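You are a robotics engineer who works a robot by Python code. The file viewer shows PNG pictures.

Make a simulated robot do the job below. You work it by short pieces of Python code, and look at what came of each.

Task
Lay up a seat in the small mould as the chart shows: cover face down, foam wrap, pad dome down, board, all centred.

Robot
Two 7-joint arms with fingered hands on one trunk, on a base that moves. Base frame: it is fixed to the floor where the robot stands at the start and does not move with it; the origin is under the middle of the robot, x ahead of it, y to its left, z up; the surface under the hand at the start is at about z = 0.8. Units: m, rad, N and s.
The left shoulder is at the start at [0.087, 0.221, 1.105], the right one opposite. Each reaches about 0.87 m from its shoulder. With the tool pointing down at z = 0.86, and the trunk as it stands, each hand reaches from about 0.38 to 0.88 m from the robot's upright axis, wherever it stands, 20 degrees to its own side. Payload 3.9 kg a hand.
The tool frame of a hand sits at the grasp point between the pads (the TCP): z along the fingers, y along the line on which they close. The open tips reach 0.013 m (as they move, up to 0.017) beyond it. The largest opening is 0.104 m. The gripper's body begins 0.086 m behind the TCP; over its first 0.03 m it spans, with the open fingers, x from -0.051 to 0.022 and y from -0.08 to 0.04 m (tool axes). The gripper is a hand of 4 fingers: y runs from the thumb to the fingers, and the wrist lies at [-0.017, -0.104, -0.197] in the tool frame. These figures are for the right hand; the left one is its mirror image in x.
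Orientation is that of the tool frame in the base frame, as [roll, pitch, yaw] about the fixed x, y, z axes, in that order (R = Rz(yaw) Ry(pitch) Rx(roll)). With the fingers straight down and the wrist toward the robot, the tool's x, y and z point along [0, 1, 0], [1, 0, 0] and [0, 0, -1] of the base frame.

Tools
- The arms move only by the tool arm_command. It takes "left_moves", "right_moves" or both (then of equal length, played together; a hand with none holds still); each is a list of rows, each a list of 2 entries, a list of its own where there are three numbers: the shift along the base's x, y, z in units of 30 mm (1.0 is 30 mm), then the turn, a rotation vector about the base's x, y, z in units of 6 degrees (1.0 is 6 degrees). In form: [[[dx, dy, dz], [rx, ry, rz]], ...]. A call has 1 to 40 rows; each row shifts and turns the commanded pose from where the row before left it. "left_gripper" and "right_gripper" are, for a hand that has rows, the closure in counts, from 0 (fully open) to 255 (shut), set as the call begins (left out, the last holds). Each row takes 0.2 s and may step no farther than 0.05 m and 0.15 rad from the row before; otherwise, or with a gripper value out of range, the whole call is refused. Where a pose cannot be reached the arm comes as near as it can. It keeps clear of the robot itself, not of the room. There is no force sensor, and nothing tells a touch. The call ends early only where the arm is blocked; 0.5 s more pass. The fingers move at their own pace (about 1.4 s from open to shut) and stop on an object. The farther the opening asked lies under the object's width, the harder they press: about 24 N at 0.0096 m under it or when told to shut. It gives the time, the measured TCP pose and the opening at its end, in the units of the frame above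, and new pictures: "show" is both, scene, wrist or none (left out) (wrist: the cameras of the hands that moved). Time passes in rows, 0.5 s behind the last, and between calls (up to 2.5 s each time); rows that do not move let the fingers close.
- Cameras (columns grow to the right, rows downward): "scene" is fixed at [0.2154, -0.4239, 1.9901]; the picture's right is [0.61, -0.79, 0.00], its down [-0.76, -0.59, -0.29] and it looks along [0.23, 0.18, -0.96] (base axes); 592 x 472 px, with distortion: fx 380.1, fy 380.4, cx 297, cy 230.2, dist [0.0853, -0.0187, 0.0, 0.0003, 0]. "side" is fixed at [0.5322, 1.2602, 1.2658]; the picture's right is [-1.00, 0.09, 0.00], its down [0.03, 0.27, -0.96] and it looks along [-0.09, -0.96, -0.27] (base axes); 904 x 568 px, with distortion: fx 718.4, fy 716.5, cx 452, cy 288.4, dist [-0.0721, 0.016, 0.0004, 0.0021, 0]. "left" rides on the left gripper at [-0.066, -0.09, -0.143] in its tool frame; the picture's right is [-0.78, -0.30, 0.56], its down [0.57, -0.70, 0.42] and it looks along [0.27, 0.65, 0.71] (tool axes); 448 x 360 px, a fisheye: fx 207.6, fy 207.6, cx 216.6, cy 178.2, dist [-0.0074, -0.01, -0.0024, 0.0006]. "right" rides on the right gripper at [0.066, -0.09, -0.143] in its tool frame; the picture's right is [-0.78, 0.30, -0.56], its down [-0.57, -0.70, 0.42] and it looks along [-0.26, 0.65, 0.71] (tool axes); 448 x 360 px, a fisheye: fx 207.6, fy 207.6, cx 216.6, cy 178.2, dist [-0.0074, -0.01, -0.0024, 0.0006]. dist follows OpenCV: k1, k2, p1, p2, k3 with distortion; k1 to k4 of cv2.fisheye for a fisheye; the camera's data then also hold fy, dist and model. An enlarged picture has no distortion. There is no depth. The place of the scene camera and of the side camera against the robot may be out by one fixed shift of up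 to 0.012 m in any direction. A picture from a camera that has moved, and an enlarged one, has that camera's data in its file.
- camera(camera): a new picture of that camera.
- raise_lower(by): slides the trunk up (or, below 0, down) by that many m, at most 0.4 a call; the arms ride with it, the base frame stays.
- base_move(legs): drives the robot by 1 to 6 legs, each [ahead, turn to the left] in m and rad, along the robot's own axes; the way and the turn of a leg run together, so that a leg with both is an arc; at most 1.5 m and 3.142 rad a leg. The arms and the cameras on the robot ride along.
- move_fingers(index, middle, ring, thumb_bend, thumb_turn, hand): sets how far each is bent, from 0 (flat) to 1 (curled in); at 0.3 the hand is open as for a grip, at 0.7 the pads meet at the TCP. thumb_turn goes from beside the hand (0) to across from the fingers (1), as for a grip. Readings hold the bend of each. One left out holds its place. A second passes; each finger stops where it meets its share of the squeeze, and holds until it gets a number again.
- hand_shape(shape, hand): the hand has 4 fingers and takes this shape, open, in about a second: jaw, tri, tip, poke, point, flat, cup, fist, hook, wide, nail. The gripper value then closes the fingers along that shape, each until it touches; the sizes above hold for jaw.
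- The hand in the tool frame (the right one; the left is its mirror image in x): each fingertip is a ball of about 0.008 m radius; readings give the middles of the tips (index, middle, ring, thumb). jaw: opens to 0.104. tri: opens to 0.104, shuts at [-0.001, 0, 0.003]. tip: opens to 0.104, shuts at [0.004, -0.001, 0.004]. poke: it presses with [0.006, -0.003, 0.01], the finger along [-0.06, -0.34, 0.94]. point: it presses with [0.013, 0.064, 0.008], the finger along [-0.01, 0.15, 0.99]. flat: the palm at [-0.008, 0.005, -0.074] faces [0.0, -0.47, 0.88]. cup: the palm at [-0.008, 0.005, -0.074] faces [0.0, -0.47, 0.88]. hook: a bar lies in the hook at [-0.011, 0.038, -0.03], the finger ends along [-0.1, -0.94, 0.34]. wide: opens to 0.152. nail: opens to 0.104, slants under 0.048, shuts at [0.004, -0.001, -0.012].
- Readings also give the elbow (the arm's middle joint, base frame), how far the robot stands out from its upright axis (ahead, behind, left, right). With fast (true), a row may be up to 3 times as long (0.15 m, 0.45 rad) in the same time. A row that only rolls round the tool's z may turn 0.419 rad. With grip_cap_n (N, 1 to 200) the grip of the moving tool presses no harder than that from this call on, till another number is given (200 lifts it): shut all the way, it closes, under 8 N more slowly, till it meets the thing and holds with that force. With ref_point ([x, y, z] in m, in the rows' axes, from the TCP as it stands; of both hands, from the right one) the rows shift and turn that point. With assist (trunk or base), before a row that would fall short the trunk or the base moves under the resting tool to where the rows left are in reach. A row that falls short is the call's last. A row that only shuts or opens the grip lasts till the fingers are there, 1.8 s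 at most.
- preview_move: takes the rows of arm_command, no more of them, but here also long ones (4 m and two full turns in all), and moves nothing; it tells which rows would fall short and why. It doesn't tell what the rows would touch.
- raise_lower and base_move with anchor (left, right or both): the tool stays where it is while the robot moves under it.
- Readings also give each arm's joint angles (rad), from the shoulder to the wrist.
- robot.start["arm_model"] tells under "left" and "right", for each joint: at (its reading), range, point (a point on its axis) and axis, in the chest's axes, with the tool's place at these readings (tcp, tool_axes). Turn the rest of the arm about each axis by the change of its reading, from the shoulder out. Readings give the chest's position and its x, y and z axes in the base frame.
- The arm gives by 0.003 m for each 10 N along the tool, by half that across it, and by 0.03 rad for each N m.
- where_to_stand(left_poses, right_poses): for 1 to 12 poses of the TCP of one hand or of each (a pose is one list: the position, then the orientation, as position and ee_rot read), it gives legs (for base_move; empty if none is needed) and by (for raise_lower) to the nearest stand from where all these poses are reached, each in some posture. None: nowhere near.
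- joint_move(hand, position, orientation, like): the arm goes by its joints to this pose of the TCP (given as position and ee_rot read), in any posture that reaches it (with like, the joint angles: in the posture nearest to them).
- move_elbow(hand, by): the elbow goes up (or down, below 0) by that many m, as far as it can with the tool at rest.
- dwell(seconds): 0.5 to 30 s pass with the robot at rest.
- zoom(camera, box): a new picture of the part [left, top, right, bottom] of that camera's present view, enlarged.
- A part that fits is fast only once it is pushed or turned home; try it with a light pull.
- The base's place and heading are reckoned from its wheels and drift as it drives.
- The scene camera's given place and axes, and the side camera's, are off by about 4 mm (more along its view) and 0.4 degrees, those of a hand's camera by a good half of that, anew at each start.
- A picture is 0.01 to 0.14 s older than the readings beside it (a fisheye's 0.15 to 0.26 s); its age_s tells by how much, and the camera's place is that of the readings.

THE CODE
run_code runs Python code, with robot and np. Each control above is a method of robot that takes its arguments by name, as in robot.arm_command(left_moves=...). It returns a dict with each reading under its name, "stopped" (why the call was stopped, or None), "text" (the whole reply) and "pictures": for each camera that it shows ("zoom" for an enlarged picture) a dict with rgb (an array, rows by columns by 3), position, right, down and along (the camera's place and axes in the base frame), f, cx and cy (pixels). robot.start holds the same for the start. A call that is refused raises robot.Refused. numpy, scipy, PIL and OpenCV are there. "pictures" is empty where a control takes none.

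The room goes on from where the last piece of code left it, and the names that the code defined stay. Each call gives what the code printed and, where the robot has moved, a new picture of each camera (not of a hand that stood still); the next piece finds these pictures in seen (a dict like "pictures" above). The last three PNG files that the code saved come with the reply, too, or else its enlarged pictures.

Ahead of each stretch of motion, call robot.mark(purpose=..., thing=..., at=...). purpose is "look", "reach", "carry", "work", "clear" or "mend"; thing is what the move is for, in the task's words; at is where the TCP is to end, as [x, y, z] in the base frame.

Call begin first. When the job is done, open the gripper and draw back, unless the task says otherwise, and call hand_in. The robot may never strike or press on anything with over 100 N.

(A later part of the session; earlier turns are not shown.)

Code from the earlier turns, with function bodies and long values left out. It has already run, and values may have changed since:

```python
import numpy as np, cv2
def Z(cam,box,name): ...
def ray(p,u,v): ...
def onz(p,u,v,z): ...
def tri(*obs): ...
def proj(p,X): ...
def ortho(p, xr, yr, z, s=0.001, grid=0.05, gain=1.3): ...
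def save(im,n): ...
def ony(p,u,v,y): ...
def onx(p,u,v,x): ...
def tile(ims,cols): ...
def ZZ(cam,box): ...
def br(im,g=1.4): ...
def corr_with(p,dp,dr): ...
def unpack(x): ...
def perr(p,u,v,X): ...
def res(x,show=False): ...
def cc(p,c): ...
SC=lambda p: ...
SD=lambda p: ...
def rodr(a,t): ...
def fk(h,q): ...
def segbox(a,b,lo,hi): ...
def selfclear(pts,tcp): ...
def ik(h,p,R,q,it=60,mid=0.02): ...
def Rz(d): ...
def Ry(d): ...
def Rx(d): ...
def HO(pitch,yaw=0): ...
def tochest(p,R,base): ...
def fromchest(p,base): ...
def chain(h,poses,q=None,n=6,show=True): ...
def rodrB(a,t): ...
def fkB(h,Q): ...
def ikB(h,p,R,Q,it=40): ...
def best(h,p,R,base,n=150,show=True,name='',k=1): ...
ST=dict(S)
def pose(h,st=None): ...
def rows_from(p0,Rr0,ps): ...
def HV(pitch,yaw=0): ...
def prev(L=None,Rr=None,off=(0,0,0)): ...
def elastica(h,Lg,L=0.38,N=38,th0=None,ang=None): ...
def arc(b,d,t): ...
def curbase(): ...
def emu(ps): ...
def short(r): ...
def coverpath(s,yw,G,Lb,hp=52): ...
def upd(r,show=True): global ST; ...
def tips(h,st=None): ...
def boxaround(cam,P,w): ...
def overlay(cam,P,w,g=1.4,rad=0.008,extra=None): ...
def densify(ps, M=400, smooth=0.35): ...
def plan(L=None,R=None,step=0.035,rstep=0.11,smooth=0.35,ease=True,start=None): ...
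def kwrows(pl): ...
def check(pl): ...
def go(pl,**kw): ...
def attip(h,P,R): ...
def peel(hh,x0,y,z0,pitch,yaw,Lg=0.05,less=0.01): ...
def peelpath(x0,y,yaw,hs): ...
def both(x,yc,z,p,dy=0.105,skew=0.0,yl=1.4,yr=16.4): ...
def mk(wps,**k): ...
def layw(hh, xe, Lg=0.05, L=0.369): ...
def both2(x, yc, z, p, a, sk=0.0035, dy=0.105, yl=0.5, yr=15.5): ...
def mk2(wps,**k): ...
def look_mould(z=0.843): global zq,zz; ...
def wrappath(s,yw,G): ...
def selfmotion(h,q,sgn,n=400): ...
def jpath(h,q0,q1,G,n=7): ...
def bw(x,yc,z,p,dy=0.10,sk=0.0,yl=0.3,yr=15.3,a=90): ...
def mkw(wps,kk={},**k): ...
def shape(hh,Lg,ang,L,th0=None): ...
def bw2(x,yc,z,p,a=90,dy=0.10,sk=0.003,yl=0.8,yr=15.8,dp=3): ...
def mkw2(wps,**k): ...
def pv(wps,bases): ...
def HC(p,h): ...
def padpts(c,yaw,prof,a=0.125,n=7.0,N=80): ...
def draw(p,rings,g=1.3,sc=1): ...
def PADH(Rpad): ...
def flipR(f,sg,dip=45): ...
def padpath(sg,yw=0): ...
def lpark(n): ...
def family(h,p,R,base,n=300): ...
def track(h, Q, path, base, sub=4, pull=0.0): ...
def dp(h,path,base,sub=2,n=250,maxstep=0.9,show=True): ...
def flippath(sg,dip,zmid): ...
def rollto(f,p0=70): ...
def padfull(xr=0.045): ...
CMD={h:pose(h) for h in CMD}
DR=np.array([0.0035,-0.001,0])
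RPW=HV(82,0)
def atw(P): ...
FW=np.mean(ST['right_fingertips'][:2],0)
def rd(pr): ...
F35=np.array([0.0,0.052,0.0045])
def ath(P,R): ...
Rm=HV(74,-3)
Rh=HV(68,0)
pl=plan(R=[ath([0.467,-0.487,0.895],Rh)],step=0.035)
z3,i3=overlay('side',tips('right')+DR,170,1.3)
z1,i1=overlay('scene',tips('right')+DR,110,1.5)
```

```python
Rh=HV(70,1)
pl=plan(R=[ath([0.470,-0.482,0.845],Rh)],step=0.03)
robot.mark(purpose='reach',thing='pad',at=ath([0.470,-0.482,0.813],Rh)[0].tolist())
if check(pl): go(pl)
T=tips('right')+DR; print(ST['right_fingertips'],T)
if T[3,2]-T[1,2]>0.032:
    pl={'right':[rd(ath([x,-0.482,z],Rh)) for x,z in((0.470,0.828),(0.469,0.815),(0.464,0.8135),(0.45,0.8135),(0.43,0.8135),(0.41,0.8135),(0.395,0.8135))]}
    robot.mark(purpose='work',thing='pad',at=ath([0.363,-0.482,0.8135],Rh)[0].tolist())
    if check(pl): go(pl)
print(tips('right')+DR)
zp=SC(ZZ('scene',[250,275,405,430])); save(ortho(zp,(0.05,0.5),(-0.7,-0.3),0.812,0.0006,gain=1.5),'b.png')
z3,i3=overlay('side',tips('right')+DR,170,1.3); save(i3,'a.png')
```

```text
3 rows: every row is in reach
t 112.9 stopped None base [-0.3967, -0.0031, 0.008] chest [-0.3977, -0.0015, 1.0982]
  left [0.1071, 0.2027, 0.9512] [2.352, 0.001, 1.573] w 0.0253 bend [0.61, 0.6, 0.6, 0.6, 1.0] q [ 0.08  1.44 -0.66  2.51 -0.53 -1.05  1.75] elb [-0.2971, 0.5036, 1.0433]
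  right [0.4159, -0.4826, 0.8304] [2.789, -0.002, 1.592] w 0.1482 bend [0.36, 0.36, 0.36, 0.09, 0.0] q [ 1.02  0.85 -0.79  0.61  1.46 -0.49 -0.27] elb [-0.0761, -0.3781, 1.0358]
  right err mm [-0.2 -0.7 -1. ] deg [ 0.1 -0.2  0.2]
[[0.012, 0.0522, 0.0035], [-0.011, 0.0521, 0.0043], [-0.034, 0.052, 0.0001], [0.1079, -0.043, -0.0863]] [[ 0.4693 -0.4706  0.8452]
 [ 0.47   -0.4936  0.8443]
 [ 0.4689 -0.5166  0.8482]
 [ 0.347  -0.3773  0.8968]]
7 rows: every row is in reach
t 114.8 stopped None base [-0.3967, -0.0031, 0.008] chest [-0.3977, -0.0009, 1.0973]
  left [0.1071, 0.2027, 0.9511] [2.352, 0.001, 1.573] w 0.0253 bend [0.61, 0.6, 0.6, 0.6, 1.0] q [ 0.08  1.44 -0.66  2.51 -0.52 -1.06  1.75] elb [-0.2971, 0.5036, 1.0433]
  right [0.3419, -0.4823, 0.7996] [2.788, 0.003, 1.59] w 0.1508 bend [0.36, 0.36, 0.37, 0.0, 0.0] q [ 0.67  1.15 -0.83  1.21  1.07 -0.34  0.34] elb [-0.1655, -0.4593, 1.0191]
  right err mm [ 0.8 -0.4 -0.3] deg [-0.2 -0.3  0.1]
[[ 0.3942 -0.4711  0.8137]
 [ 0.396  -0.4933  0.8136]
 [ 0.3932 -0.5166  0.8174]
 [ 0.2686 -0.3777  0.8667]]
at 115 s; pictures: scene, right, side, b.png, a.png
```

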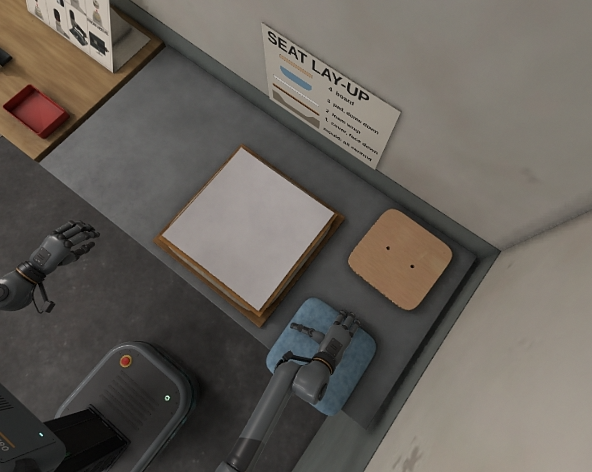

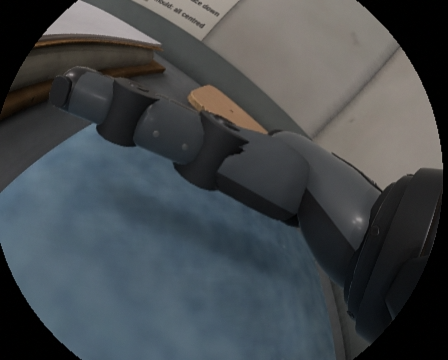

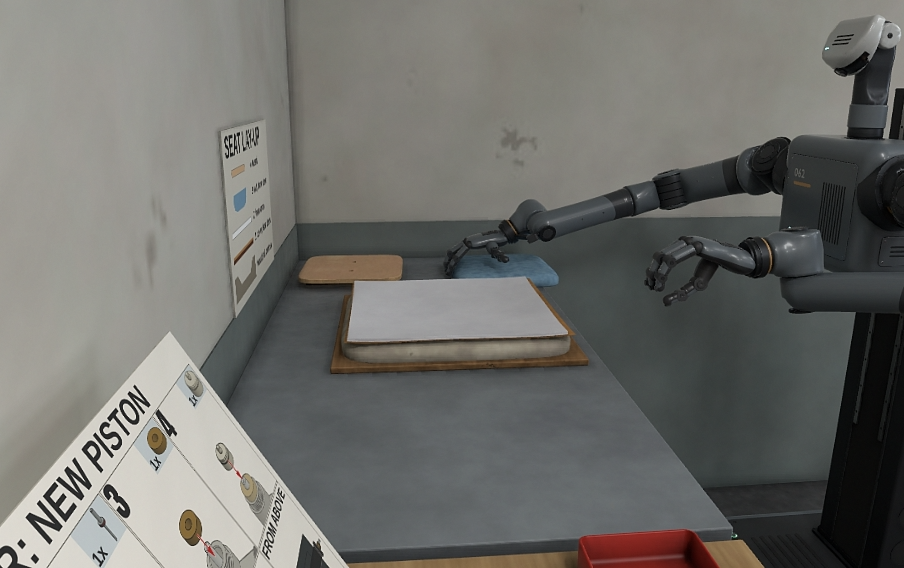

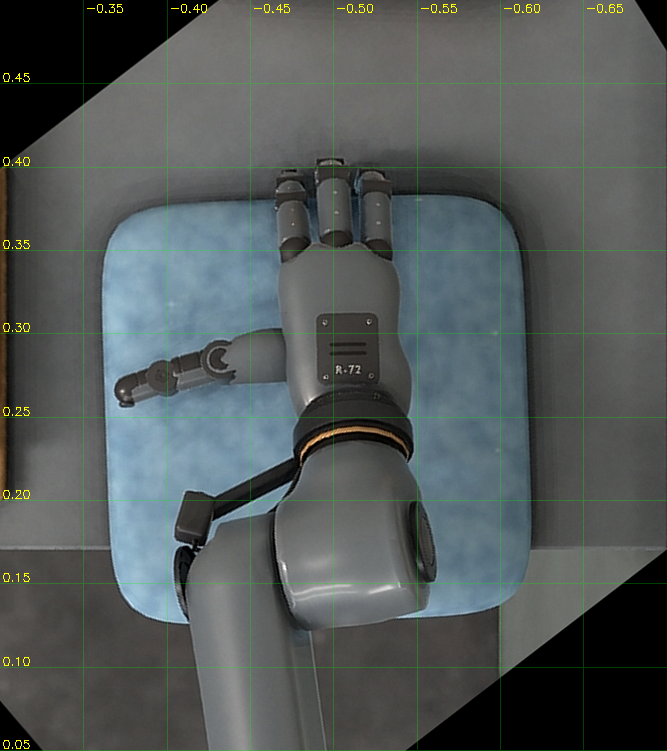

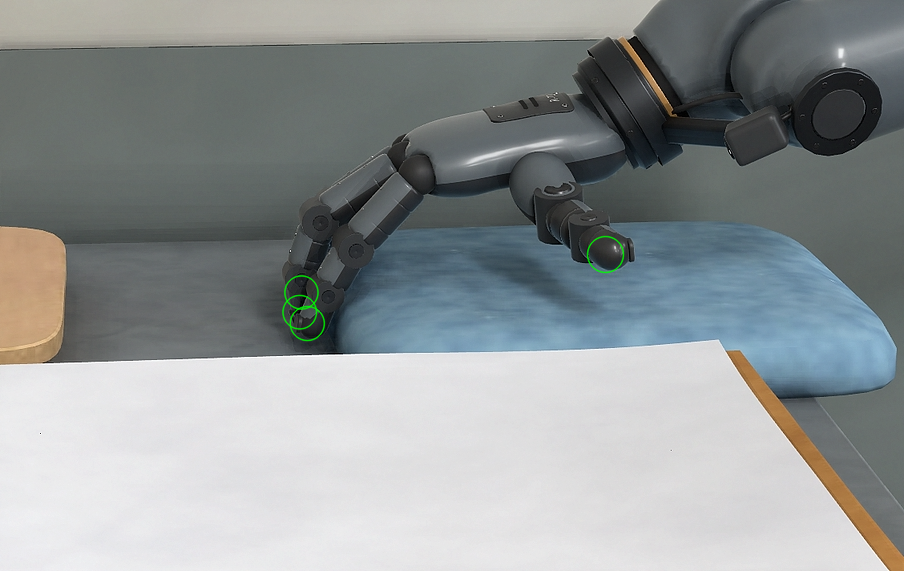

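```python
pl={'right':[rd(ath([x,-0.482,z],Rh)) for x,z in((0.383,0.8135),(0.372,0.8135),(0.370,0.8135),(0.376,0.822),(0.379,0.85),(0.36,0.885),(0.33,0.91),(0.31,0.918))]}
robot.mark(purpose='work',thing='pad',at=pl['right'][2][0].tolist())
if check(pl): go(pl)
zp=SC(ZZ('scene',[250,275,405,430])); save(ortho(zp,(0.05,0.5),(-0.7,-0.3),0.812,0.0006,gain=1.5),'b.png')
```

```text
8 rows: every row is in reach
t 116.9 stopped None base [-0.3967, -0.0031, 0.006] chest [-0.3977, -0.0009, 1.0973]
  left [0.1072, 0.2027, 0.9512] [2.352, 0.001, 1.573] w 0.0253 bend [0.61, 0.6, 0.6, 0.6, 1.0] q [ 0.08  1.44 -0.66  2.51 -0.52 -1.06  1.75] elb [-0.2971, 0.5036, 1.0433]
  right [0.2542, -0.4833, 0.9042] [2.787, 0.002, 1.586] w 0.1508 bend [0.36, 0.36, 0.36, 0.0, 0.0] q [ 0.38  1.61 -0.61  1.72  1.04 -0.39  0.64] elb [-0.2606, -0.5046, 1.1071]
  right err mm [-1.9 -1.4 -0.2] deg [-0.1 -0.3 -0.1]
at 117 s; pictures: scene, right, side, b.png
```

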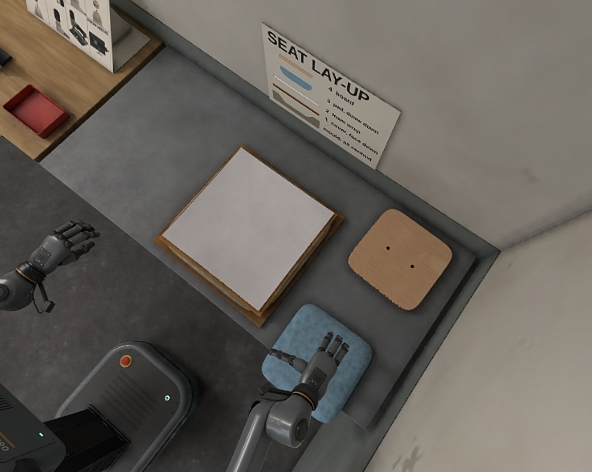

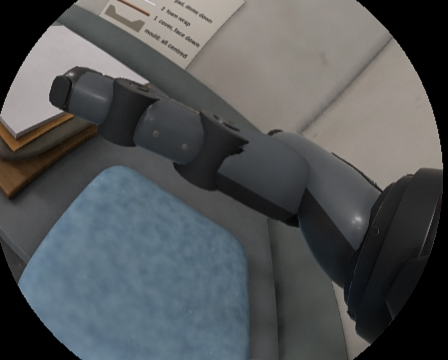

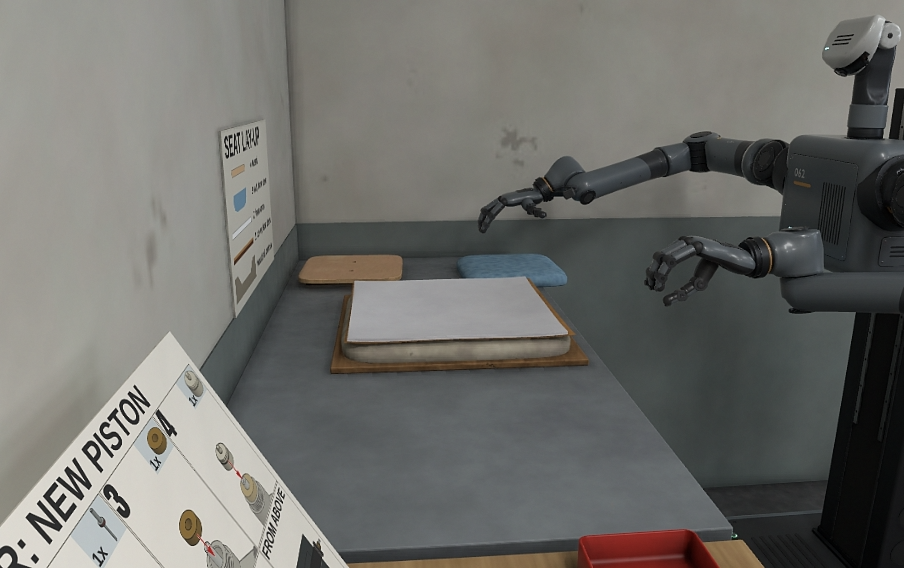

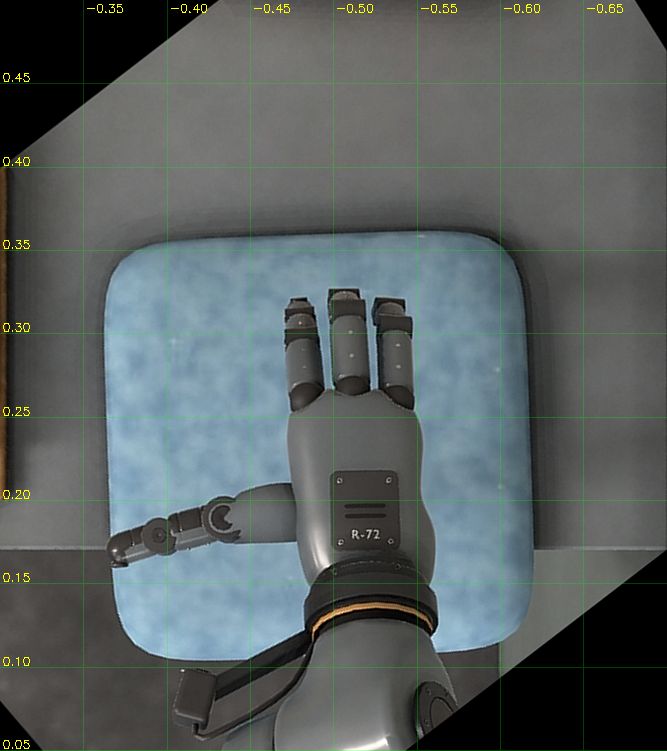

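```python
print(ST['right_shape'])
def hand_spheres(w=0.075):
    a=w/2+0.008; k=(a-0.008)/0.052
    fing=[(a,0.005,0.009),(a+0.012*(1-k)+0.001,-0.012,0.0098),(0.034+0.021*k,-0.04,0.011),(0.028,-0.083,0.012)]
    Sx=[(x,y,z,r_) for x in(0.011,-0.011,-0.034) for y,z,r_ in fing]
    Sx+=[(0,-a,0.004,0.009),(0,-0.015-0.037*k,-0.018,0.01),(0,-0.022-0.02*k,-0.052,0.013),(0,-0.029,-0.09,0.02),(-0.01,-0.01,-0.11,0.03),(-0.017,-0.06,-0.14,0.04),(-0.017,-0.104,-0.197,0.055),(0.066,-0.09,-0.143,0.022)]
    return np.array(Sx)
def clearance(ps,boxes,w=0.075,mirror=False):
    Hs=hand_spheres(w); out=[]
    if mirror: Hs=Hs*[-1,1,1,1]
    for p,R in ps:
        C=p+DR+Hs[:,:3]@R.T
        out.append(min((np.linalg.norm(np.maximum(np.maximum(np.array(lo)-C,C-np.array(hi)),0),axis=1)-Hs[:,3]).min() for lo,hi in boxes))
    return np.round(out,3)
TAB=((0.171,-0.71,0.77),(0.79,0.62,0.8)); PADB=((0.103,-0.62,0.8),(0.36,-0.362,0.832)); WALL=((-1,-0.9,0),(1,-0.745,2))
Rpk=PADH(Rz(2)); PK=np.array([0.1306,-0.4945,0.813])
P=[((0.18,-0.487,0.925),rollto(0.15)),((0.11,-0.49,0.92),rollto(0.45)),((0.065,-0.495,0.875),rollto(0.75)),((0.06,-0.497,0.815),Rz(2)@rollto(0.98)),(PK+[-0.055,-0.002,0],Rpk)]
pl=plan(R=P,step=0.04,rstep=0.14)
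print(clearance(pl['right'],[TAB,PADB,WALL],0.09)); check(pl)
def flippath2(zmid=1.01):
    P=[(PK+[0.004,0,0.03],Rpk),((0.15,-0.485,0.90),PADH(Rz(2)@flipR(0.04,1,0)))]
    for f,p in((0.2,(0.18,-0.46,0.9+0.65*(zmid-0.9))),(0.4,(0.21,-0.40,zmid)),(0.6,(0.24,-0.30,zmid+0.01)),(0.8,(0.28,-0.18,zmid-0.02)),(1.0,(0.31,-0.082,0.94))): P.append((p,PADH(flipR(f,1,0))))
    return P
print(short(prev(None,P+[(PK,Rpk)]+flippath2()+[((0.322,-0.082,0.882),PADH(flipR(1,1))),((0.24,-0.082,0.885),PADH(flipR(1,1)))],off=-DR)))
```

```text
fingers
[0.044 0.051 0.057 0.062 0.065 0.068 0.071 0.074 0.069 0.062 0.054 0.045
 0.035 0.024 0.014 0.004 0.001 0.002 0.001 0.003 0.006 0.013 0.024 0.025]
24 rows: every row is in reach
every row is in reach
at 117 s; pictures: scene, side
```

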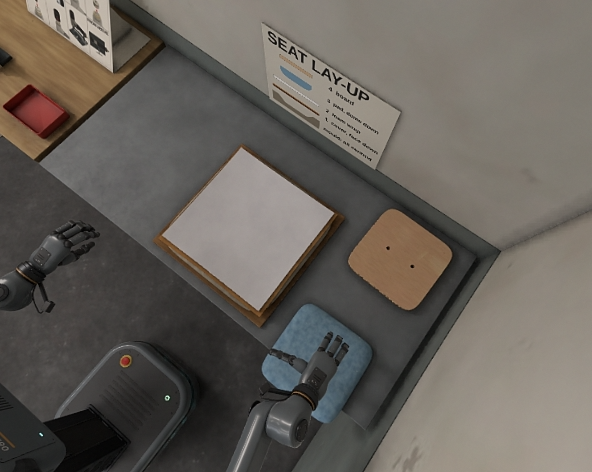

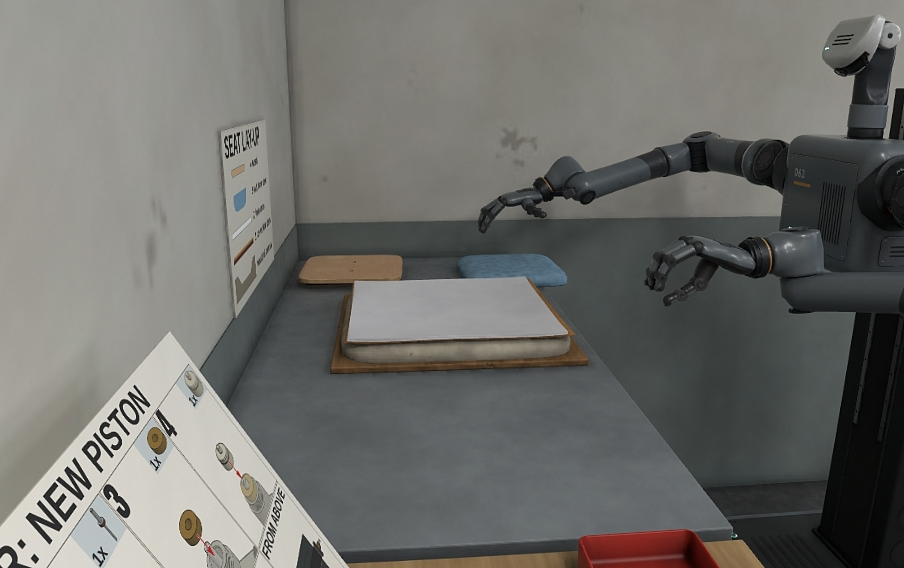

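```python
P=[((0.17,-0.487,0.925),rollto(0.15)),((0.09,-0.49,0.92),rollto(0.45)),((0.04,-0.495,0.875),rollto(0.72)),((0.04,-0.497,0.818),Rz(2)@rollto(0.95)),(PK+[-0.055,-0.002,0],Rpk)]
pl=plan(R=P,step=0.04,rstep=0.14)
cl=clearance(pl['right'],[TAB,PADB,WALL],0.09); print(cl)
t=short(prev(None,P+[(PK,Rpk)]+flippath2()+[((0.322,-0.082,0.882),PADH(flipR(1,1))),((0.24,-0.082,0.885),PADH(flipR(1,1)))],off=-DR)); print(t)
robot.mark(purpose='reach',thing='pad',at=PK.tolist())
if check(pl) and cl.min()>0.015: go(pl,right_gripper=120)
print(ST['right_shape'],ST['right_fingertips'],tips('right')+DR)
z3,i3=overlay('side',tips('right')+DR,150,1.4); save(i3,'a.png')
zp=SC(ZZ('scene',[230,285,390,440])); save(ortho(zp,(-0.05,0.4),(-0.7,-0.3),0.812,0.0006,gain=1.5),'b.png')
```

```text
[0.044 0.051 0.057 0.062 0.065 0.068 0.071 0.074 0.069 0.062 0.054 0.044
 0.033 0.025 0.021 0.023 0.025 0.024 0.024 0.026 0.028 0.031 0.027 0.025]
every row is in reach
24 rows: every row is in reach
t 123.0 stopped None base [-0.3967, -0.0031, 0.008] chest [-0.3985, -0.0006, 1.0979]
  left [0.107, 0.2028, 0.9512] [2.352, 0.001, 1.573] w 0.0253 bend [0.61, 0.6, 0.6, 0.6, 1.0] q [ 0.08  1.44 -0.66  2.51 -0.53 -1.06  1.75] elb [-0.2963, 0.5083, 1.0461]
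  right [0.0728, -0.4959, 0.8113] [-1.189, -0.003, -1.536] w 0.0784 bend [0.39, 0.39, 0.39, 0.41, 0.98] q [-0.62  0.61  0.2   1.78 -0.73  0.25 -1.78] elb [-0.471, -0.3821, 0.9002]
  right err mm [ 0.7 -0.4 -1.7] deg [-0.2  0.1 -0. ]
wide [[0.011, 0.0481, 0.0034], [-0.0114, 0.0477, 0.0031], [-0.0339, 0.048, 0.001], [0.0005, -0.0493, 0.0024]] [[ 0.0978 -0.5073  0.768 ]
 [ 0.0965 -0.4849  0.7682]
 [ 0.0939 -0.4625  0.767 ]
 [ 0.0602 -0.4978  0.8579]]
at 123 s; pictures: scene, right, side, a.png, b.png
```

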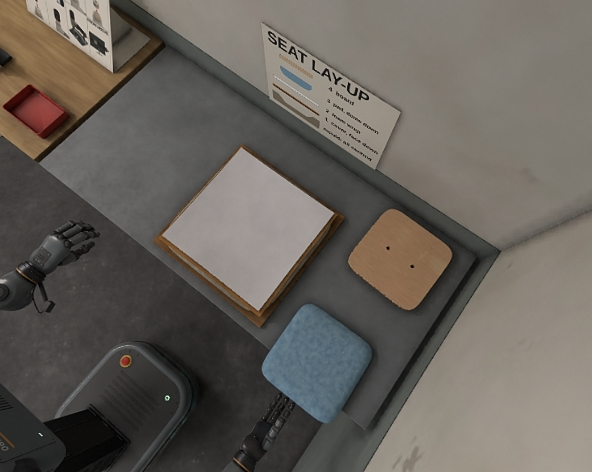

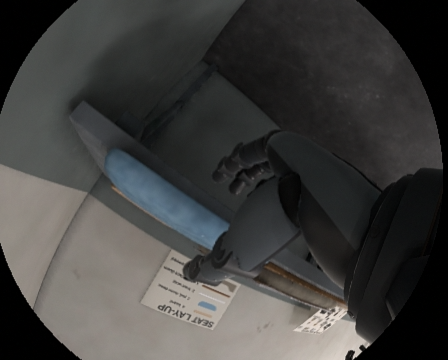

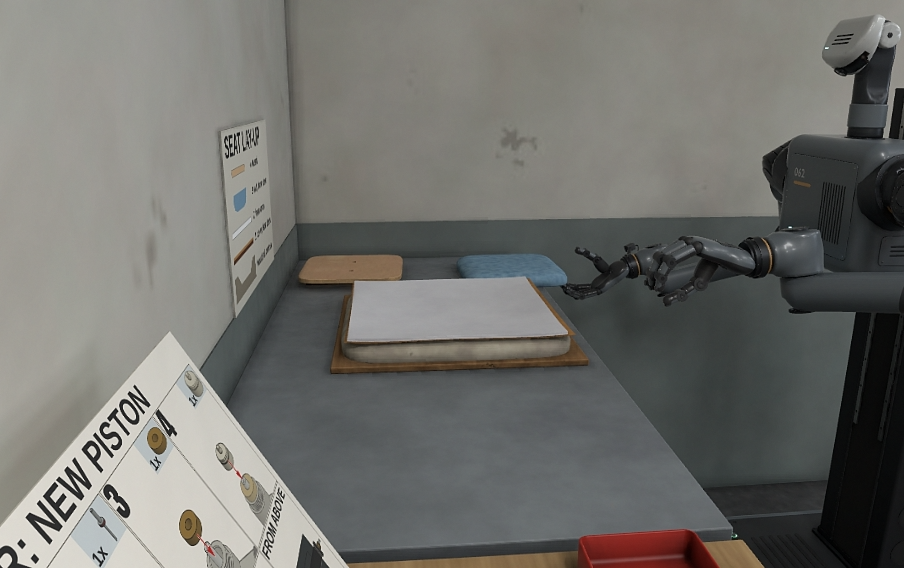

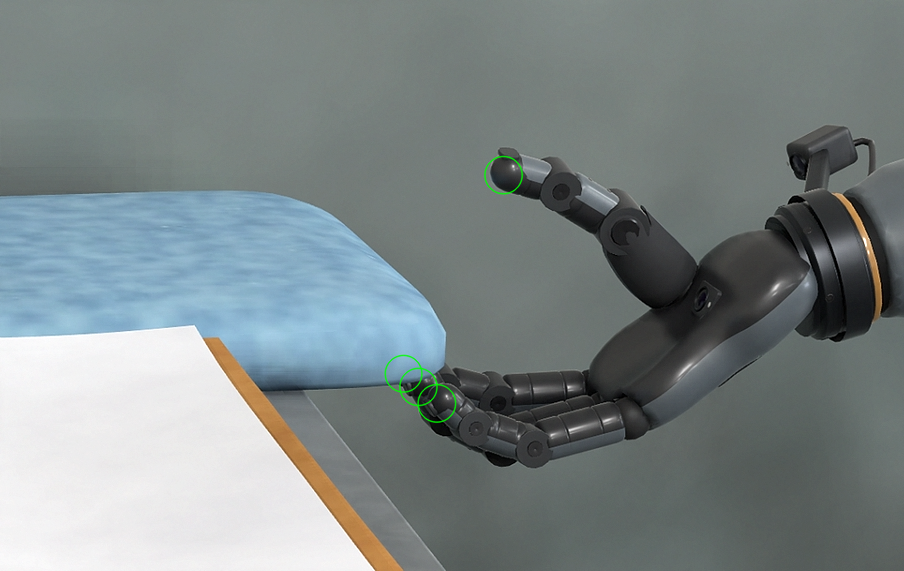

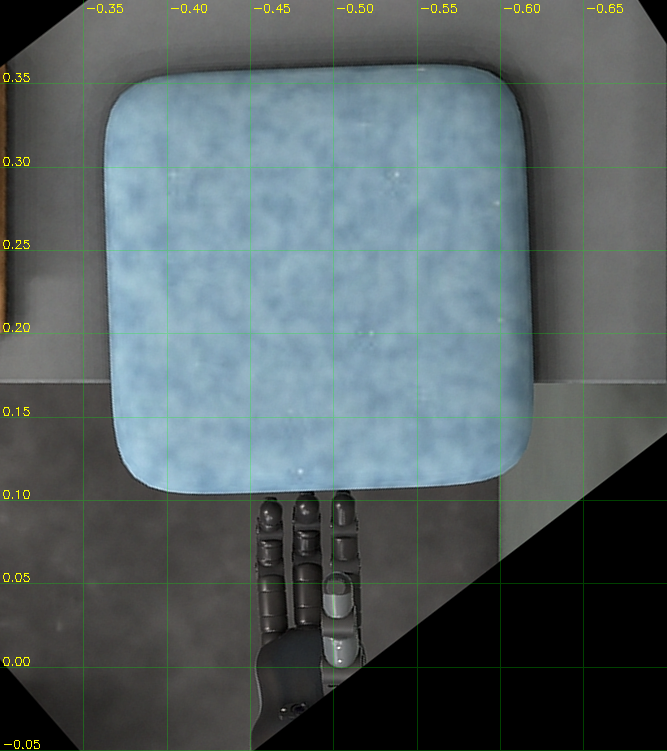

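```python
PK=np.array([0.1315,-0.4945,0.8135])
pl=plan(R=[(PK,Rpk)],step=0.025)
robot.mark(purpose='reach',thing='pad',at=PK.tolist())
if check(pl):
    r=go(pl,right_gripper=155)
    if not r['stopped']: go({'right':[CMD['right']]},right_gripper=255)
print(ST['right_fingertips'],tips('right')+DR)
z3,i3=overlay('side',tips('right')+DR,150,1.4); save(i3,'a.png')
zp=SC(ZZ('scene',[230,285,390,440])); save(ortho(zp,(-0.05,0.4),(-0.7,-0.3),0.812,0.0006,gain=1.5),'b.png')
```

```text
4 rows: every row is in reach
t 124.2 stopped None base [-0.3968, -0.0031, 0.008] chest [-0.3983, -0.0007, 1.0979]
  left [0.1072, 0.2027, 0.9511] [2.352, 0.001, 1.573] w 0.0253 bend [0.61, 0.6, 0.6, 0.6, 1.0] q [ 0.08  1.44 -0.66  2.51 -0.53 -1.06  1.75] elb [-0.2963, 0.5083, 1.0461]
  right [0.1262, -0.4941, 0.8123] [-1.188, -0.001, -1.538] w 0.0583 bend [0.47, 0.47, 0.47, 0.48, 1.0] q [-0.46  0.7   0.12  1.67 -0.73  0.18 -1.72] elb [-0.4258, -0.4055, 0.8926]
  right err mm [-1.8 -0.6 -1.2] deg [-0.1  0.1 -0.1]
t 126.3 stopped None base [-0.3967, -0.0031, 0.008] chest [-0.3984, -0.0007, 1.0979]
  left [0.1072, 0.2027, 0.9512] [2.352, 0.001, 1.573] w 0.0253 bend [0.61, 0.6, 0.6, 0.6, 1.0] q [ 0.08  1.44 -0.66  2.51 -0.53 -1.06  1.75] elb [-0.2963, 0.5083, 1.0461]
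  right [0.1258, -0.494, 0.8119] [-1.19, -0.001, -1.54] w 0.022 bend [0.63, 0.62, 0.63, 0.6, 1.0] q [-0.46  0.7   0.11  1.68 -0.73  0.18 -1.72] elb [-0.4266, -0.4059, 0.8951]
  right err mm [-2.2 -0.5 -1.6] deg [-0.1  0.2 -0.2]
[[0.0071, 0.0174, 0.0045], [-0.0109, 0.0181, 0.0036], [-0.0311, 0.0172, 0.0019], [0.0003, -0.0233, 0.0031]] [[ 0.1402 -0.5018  0.7974]
 [ 0.139  -0.4838  0.7964]
 [ 0.1365 -0.4637  0.7966]
 [ 0.1235 -0.4955  0.8347]]
at 126 s; pictures: scene, right, side, a.png, b.png
```

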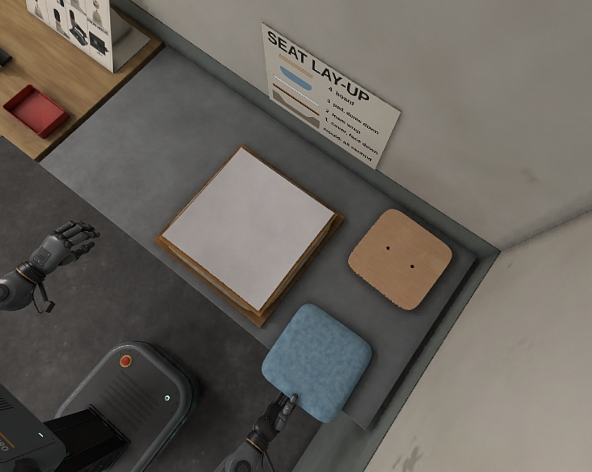

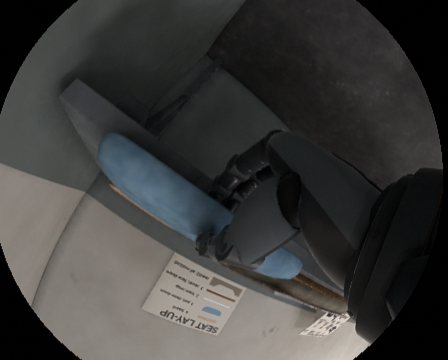

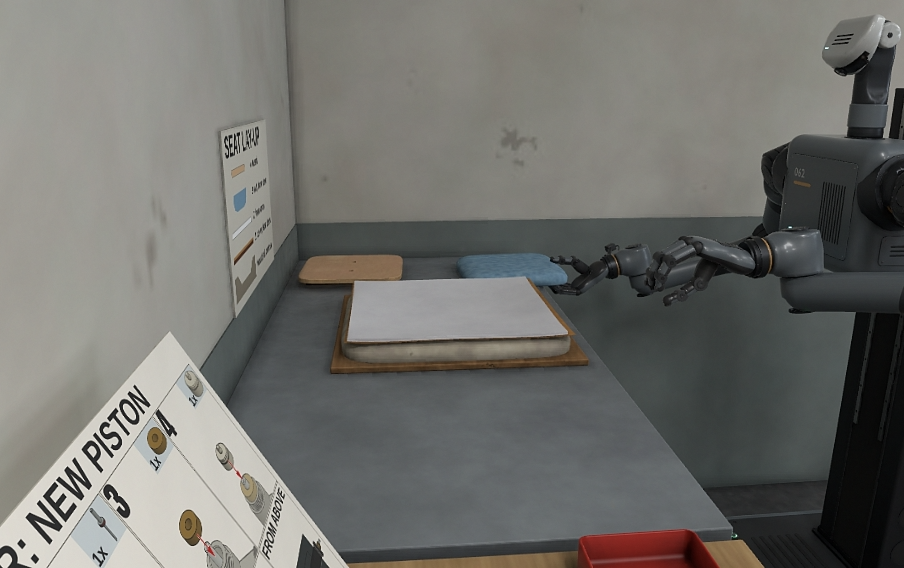

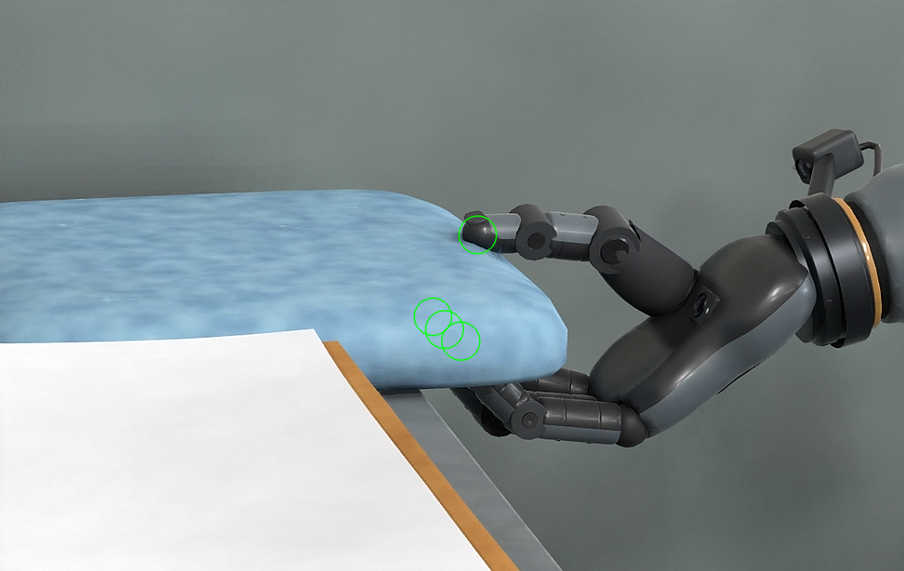

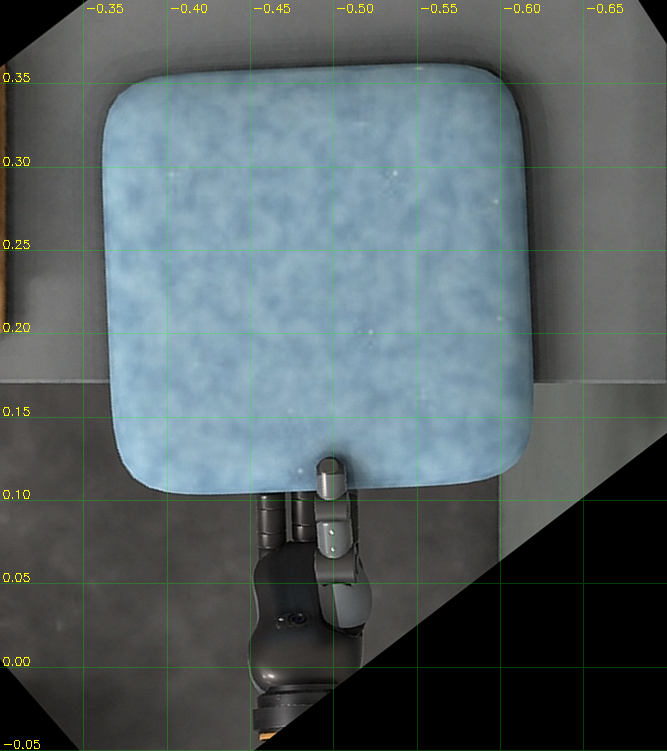

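```python
pT,RT=pose('right'); pT=pT+DR
PADc=np.array([0.2325,-0.4905,0.801]); PADR=Rz(2.2)
REL_t=RT.T@(PADc-pT); REL_R=RT.T@PADR
PROF=[(0,0),(0,0.014),(0.005,0.021),(0.015,0.027),(0.035,0.032)]
def padrings(c,R): return [r_@R.T+c for r_ in padpts(np.zeros(3),0,PROF,a=0.126)]
def padnow():
    p,R=pose('right'); return p+DR+R@REL_t,R@REL_R
pl=plan(R=[(PK+[0.003,0,0.03],Rpk),(PK+[0.012,0.006,0.07],Rpk)],step=0.022)
robot.mark(purpose='carry',thing='pad',at=[0.322,-0.082,0.882])
if check(pl): go(pl)
c_,R_=padnow(); rg=padrings(c_,R_)
zs=SD(ZZ('side',boxaround('side',np.vstack(rg),170))); save(draw(zs,rg[:2]+rg[-1:],1.3),'a.png')
zp=SC(ZZ('scene',boxaround('scene',np.vstack(rg),170))); save(draw(zp,rg[1:2],1.5),'b.png')
```

```text
5 rows: every row is in reach
t 127.7 stopped None base [-0.3967, -0.0031, 0.008] chest [-0.3983, -0.0007, 1.0979]
  left [0.1072, 0.2026, 0.9511] [2.352, 0.001, 1.573] w 0.0253 bend [0.61, 0.6, 0.6, 0.6, 1.0] q [ 0.08  1.44 -0.66  2.51 -0.53 -1.06  1.75] elb [-0.2963, 0.5083, 1.0461]
  right [0.1393, -0.4879, 0.882] [-1.191, -0.001, -1.538] w 0.0209 bend [0.63, 0.62, 0.64, 0.6, 1.0] q [-0.53  0.96  0.11  1.83 -0.68  0.03 -1.52] elb [-0.4215, -0.457, 0.9553]
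  right err mm [-0.7 -0.4 -1.5] deg [-0.1  0.2 -0.1]
at 128 s; pictures: scene, right, side, a.png, b.png
```

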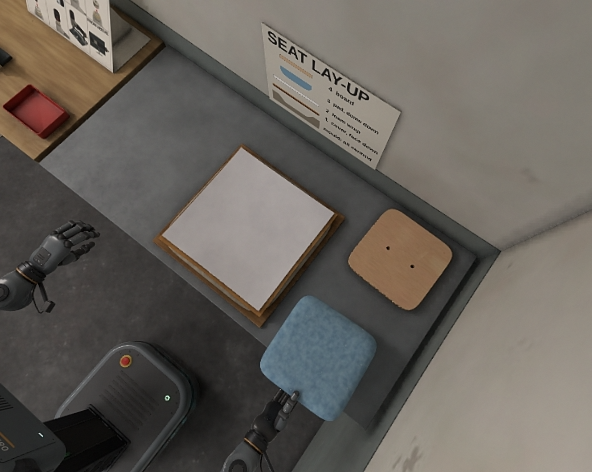

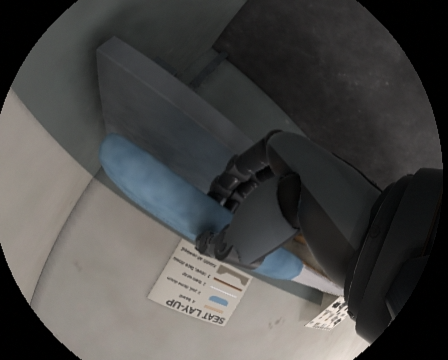

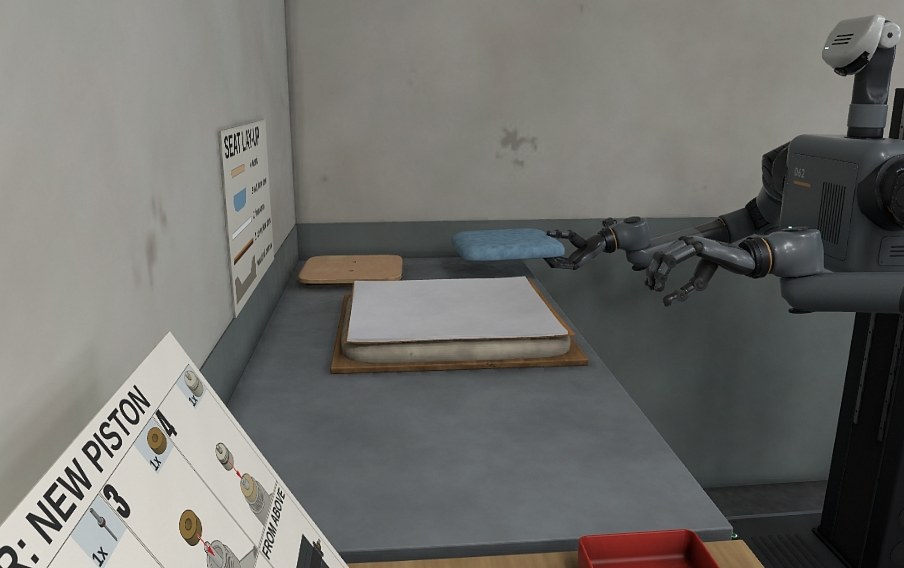

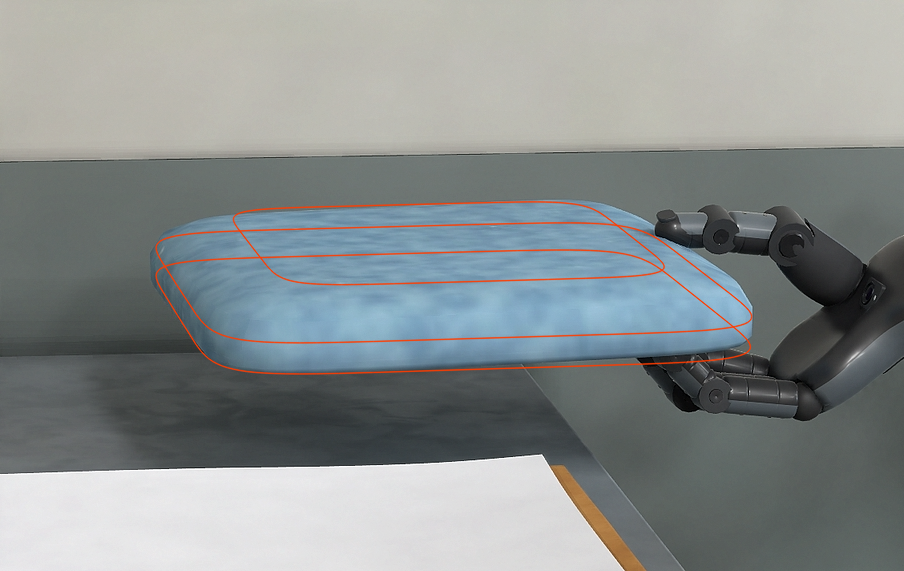

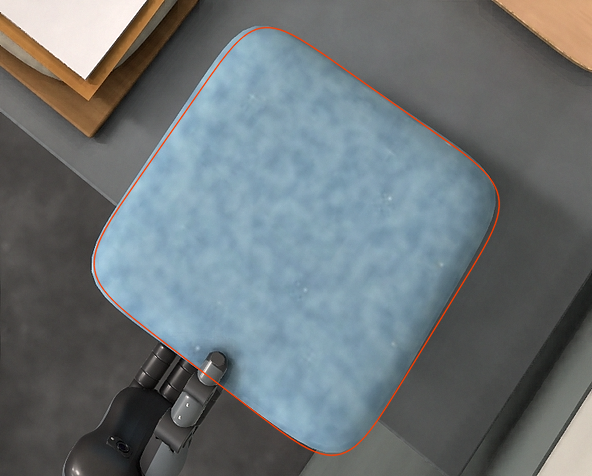

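```python
def flipP():
    P=[]
    for f,p in((0.15,(0.175,-0.48,0.935)),(0.33,(0.20,-0.47,0.965)),(0.5,(0.215,-0.455,0.972)),(0.67,(0.23,-0.43,0.975)),(0.85,(0.255,-0.35,0.975)),(1.0,(0.29,-0.2,0.955)),(1.0,(0.315,-0.085,0.935))): P.append((p,PADH(flipR(f,1,0))))
    return P
pl=plan(R=flipP(),step=0.04,rstep=0.14)
MOULD=((0.2,-0.302,0.8),(0.642,0.138,0.857)); BOARD=((0.5,-0.645,0.8),(0.76,-0.385,0.827))
cl=[]
for p,R in pl['right']:
    C=np.vstack(padrings(p+DR+R@REL_t,R@REL_R))
    cl.append(min(np.linalg.norm(np.maximum(np.maximum(np.array(lo)-C,C-np.array(hi)),0),axis=1).min() for lo,hi in(TAB,MOULD,BOARD,WALL)))
print(np.round(cl,3)); print(clearance(pl['right'],[TAB,MOULD,WALL],0.03))
print(short(prev(None,flipP()+[((0.322,-0.082,0.882),PADH(flipR(1,1))),((0.24,-0.082,0.885),PADH(flipR(1,1)))],off=-DR)))
robot.mark(purpose='carry',thing='pad',at=[0.322,-0.082,0.882])
if check(pl) and min(cl)>0.02: go(pl)
c_,R_=padnow(); rg=padrings(c_,R_)
zs=SD(ZZ('side',boxaround('side',np.vstack(rg),260))); save(draw(zs,rg[:2]+rg[-1:],1.2),'a.png')
zp=SC(ZZ('scene',boxaround('scene',np.vstack(rg),170))); save(draw(zp,rg[:1],1.2),'b.png')
```

```text
[0.062 0.07  0.067 0.064 0.059 0.053 0.049 0.045 0.042 0.039 0.038 0.039
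 0.04  0.044 0.049 0.043 0.022 0.018 0.029 0.039 0.046 0.052 0.054 0.052
 0.046 0.039 0.036]
[0.048 0.053 0.063 0.074 0.085 0.095 0.106 0.117 0.127 0.133 0.133 0.134
 0.136 0.139 0.139 0.137 0.136 0.13  0.114 0.094 0.081 0.075 0.069 0.063
 0.057 0.05  0.047]
every row is in reach
27 rows: every row is in reach
at 128 s; pictures: scene, side, a.png, b.png
```

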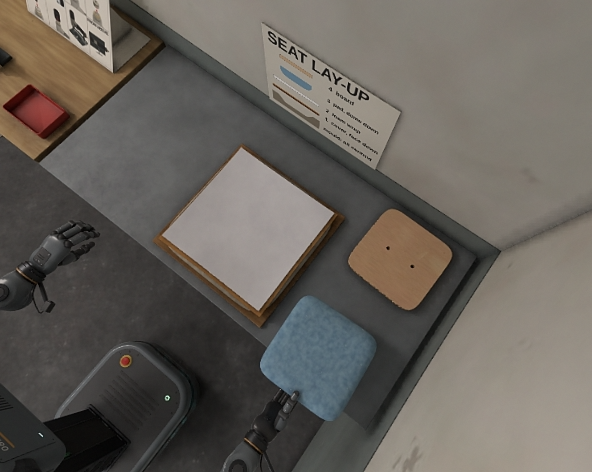

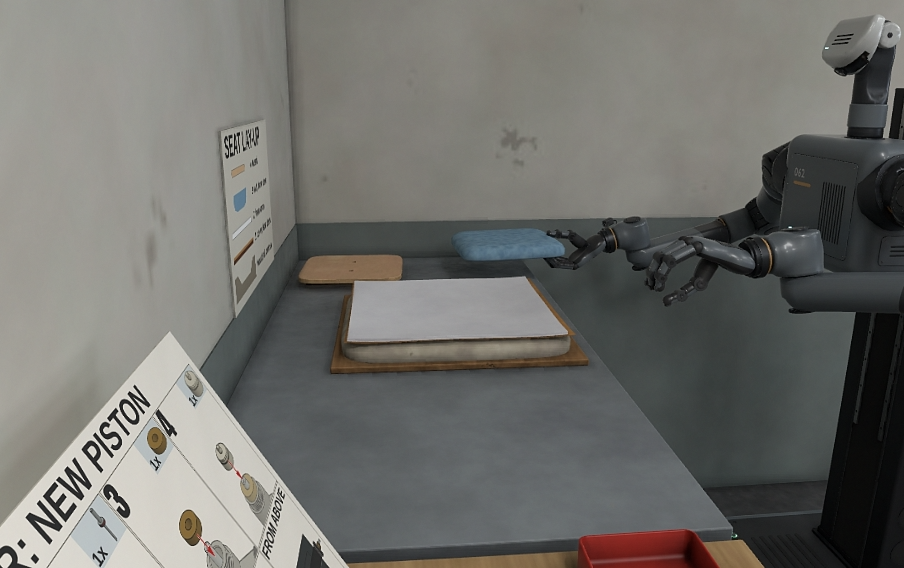

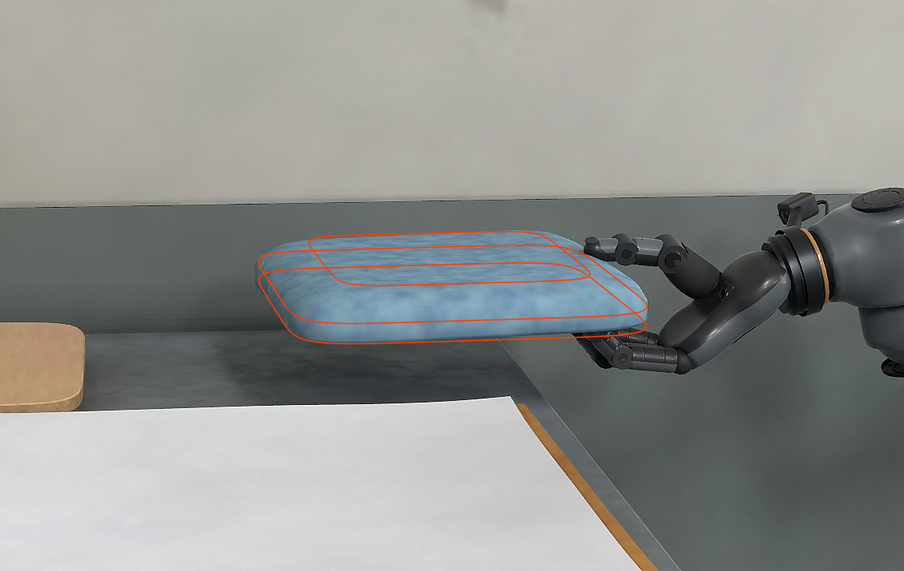

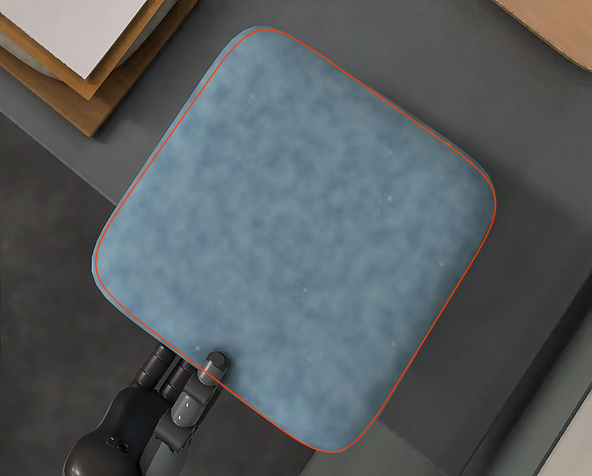

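```python
def flipP():
    P=[]
    for f,p in((0.15,(0.175,-0.485,0.935)),(0.33,(0.20,-0.48,0.965)),(0.5,(0.215,-0.475,0.975)),(0.67,(0.23,-0.465,0.978)),(0.85,(0.245,-0.44,0.975)),(1.0,(0.26,-0.39,0.965))): P.append((p,PADH(flipR(f,1,0))))
    return P
pl=plan(R=flipP(),step=0.04,rstep=0.14)
def padclear(ps):
    cl=[]
    for p,R in ps:
        C=np.vstack(padrings(p+DR+R@REL_t,R@REL_R))
        cl.append(min(np.linalg.norm(np.maximum(np.maximum(np.array(lo)-C,C-np.array(hi)),0),axis=1).min() for lo,hi in(TAB,MOULD,BOARD,WALL)))
    return np.round(cl,3)
cl=padclear(pl['right']); print(cl)
t=short(prev(None,flipP()+[((0.315,-0.085,0.935),PADH(flipR(1,1))),((0.322,-0.082,0.882),PADH(flipR(1,1))),((0.24,-0.082,0.885),PADH(flipR(1,1)))],off=-DR)); print(t)
robot.mark(purpose='carry',thing='pad',at=[0.322,-0.082,0.882])
if check(pl) and min(cl)>0.025 and 'every' in t: go(pl)
c_,R_=padnow(); rg=padrings(c_,R_)
zs=SD(ZZ('side',boxaround('side',np.vstack(rg),200))); save(draw(zs,rg[:2]+rg[-1:],1.2),'a.png')
zp=SC(ZZ('scene',boxaround('scene',np.vstack(rg),190))); save(draw(zp,rg[:1],1.4),'b.png')
```

```text
[0.062 0.07  0.068 0.064 0.059 0.053 0.049 0.046 0.043 0.04  0.04  0.042
 0.043 0.046 0.051 0.058 0.065 0.06  0.054 0.05  0.051 0.057 0.065 0.067]
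every row is in reach
24 rows: every row is in reach
t 133.1 stopped None base [-0.3968, -0.0031, 0.008] chest [-0.3971, -0.0012, 1.0995]
  left [0.1072, 0.2026, 0.9512] [2.352, 0.001, 1.573] w 0.0253 bend [0.61, 0.6, 0.6, 0.6, 1.0] q [ 0.08  1.44 -0.67  2.51 -0.53 -1.05  1.75] elb [-0.2963, 0.5083, 1.0461]
  right [0.2577, -0.3895, 0.9626] [2.063, -0.001, 1.571] w 0.0204 bend [0.63, 0.62, 0.64, 0.6, 1.0] q [ 0.05  0.34  0.21  1.97  0.47 -0.35 -0.1 ] elb [-0.281, -0.323, 0.8305]
  right err mm [ 1.2 -0.5 -2.4] deg [0.1 0.2 0. ]
at 133 s; pictures: scene, right, side, a.png, b.png
```

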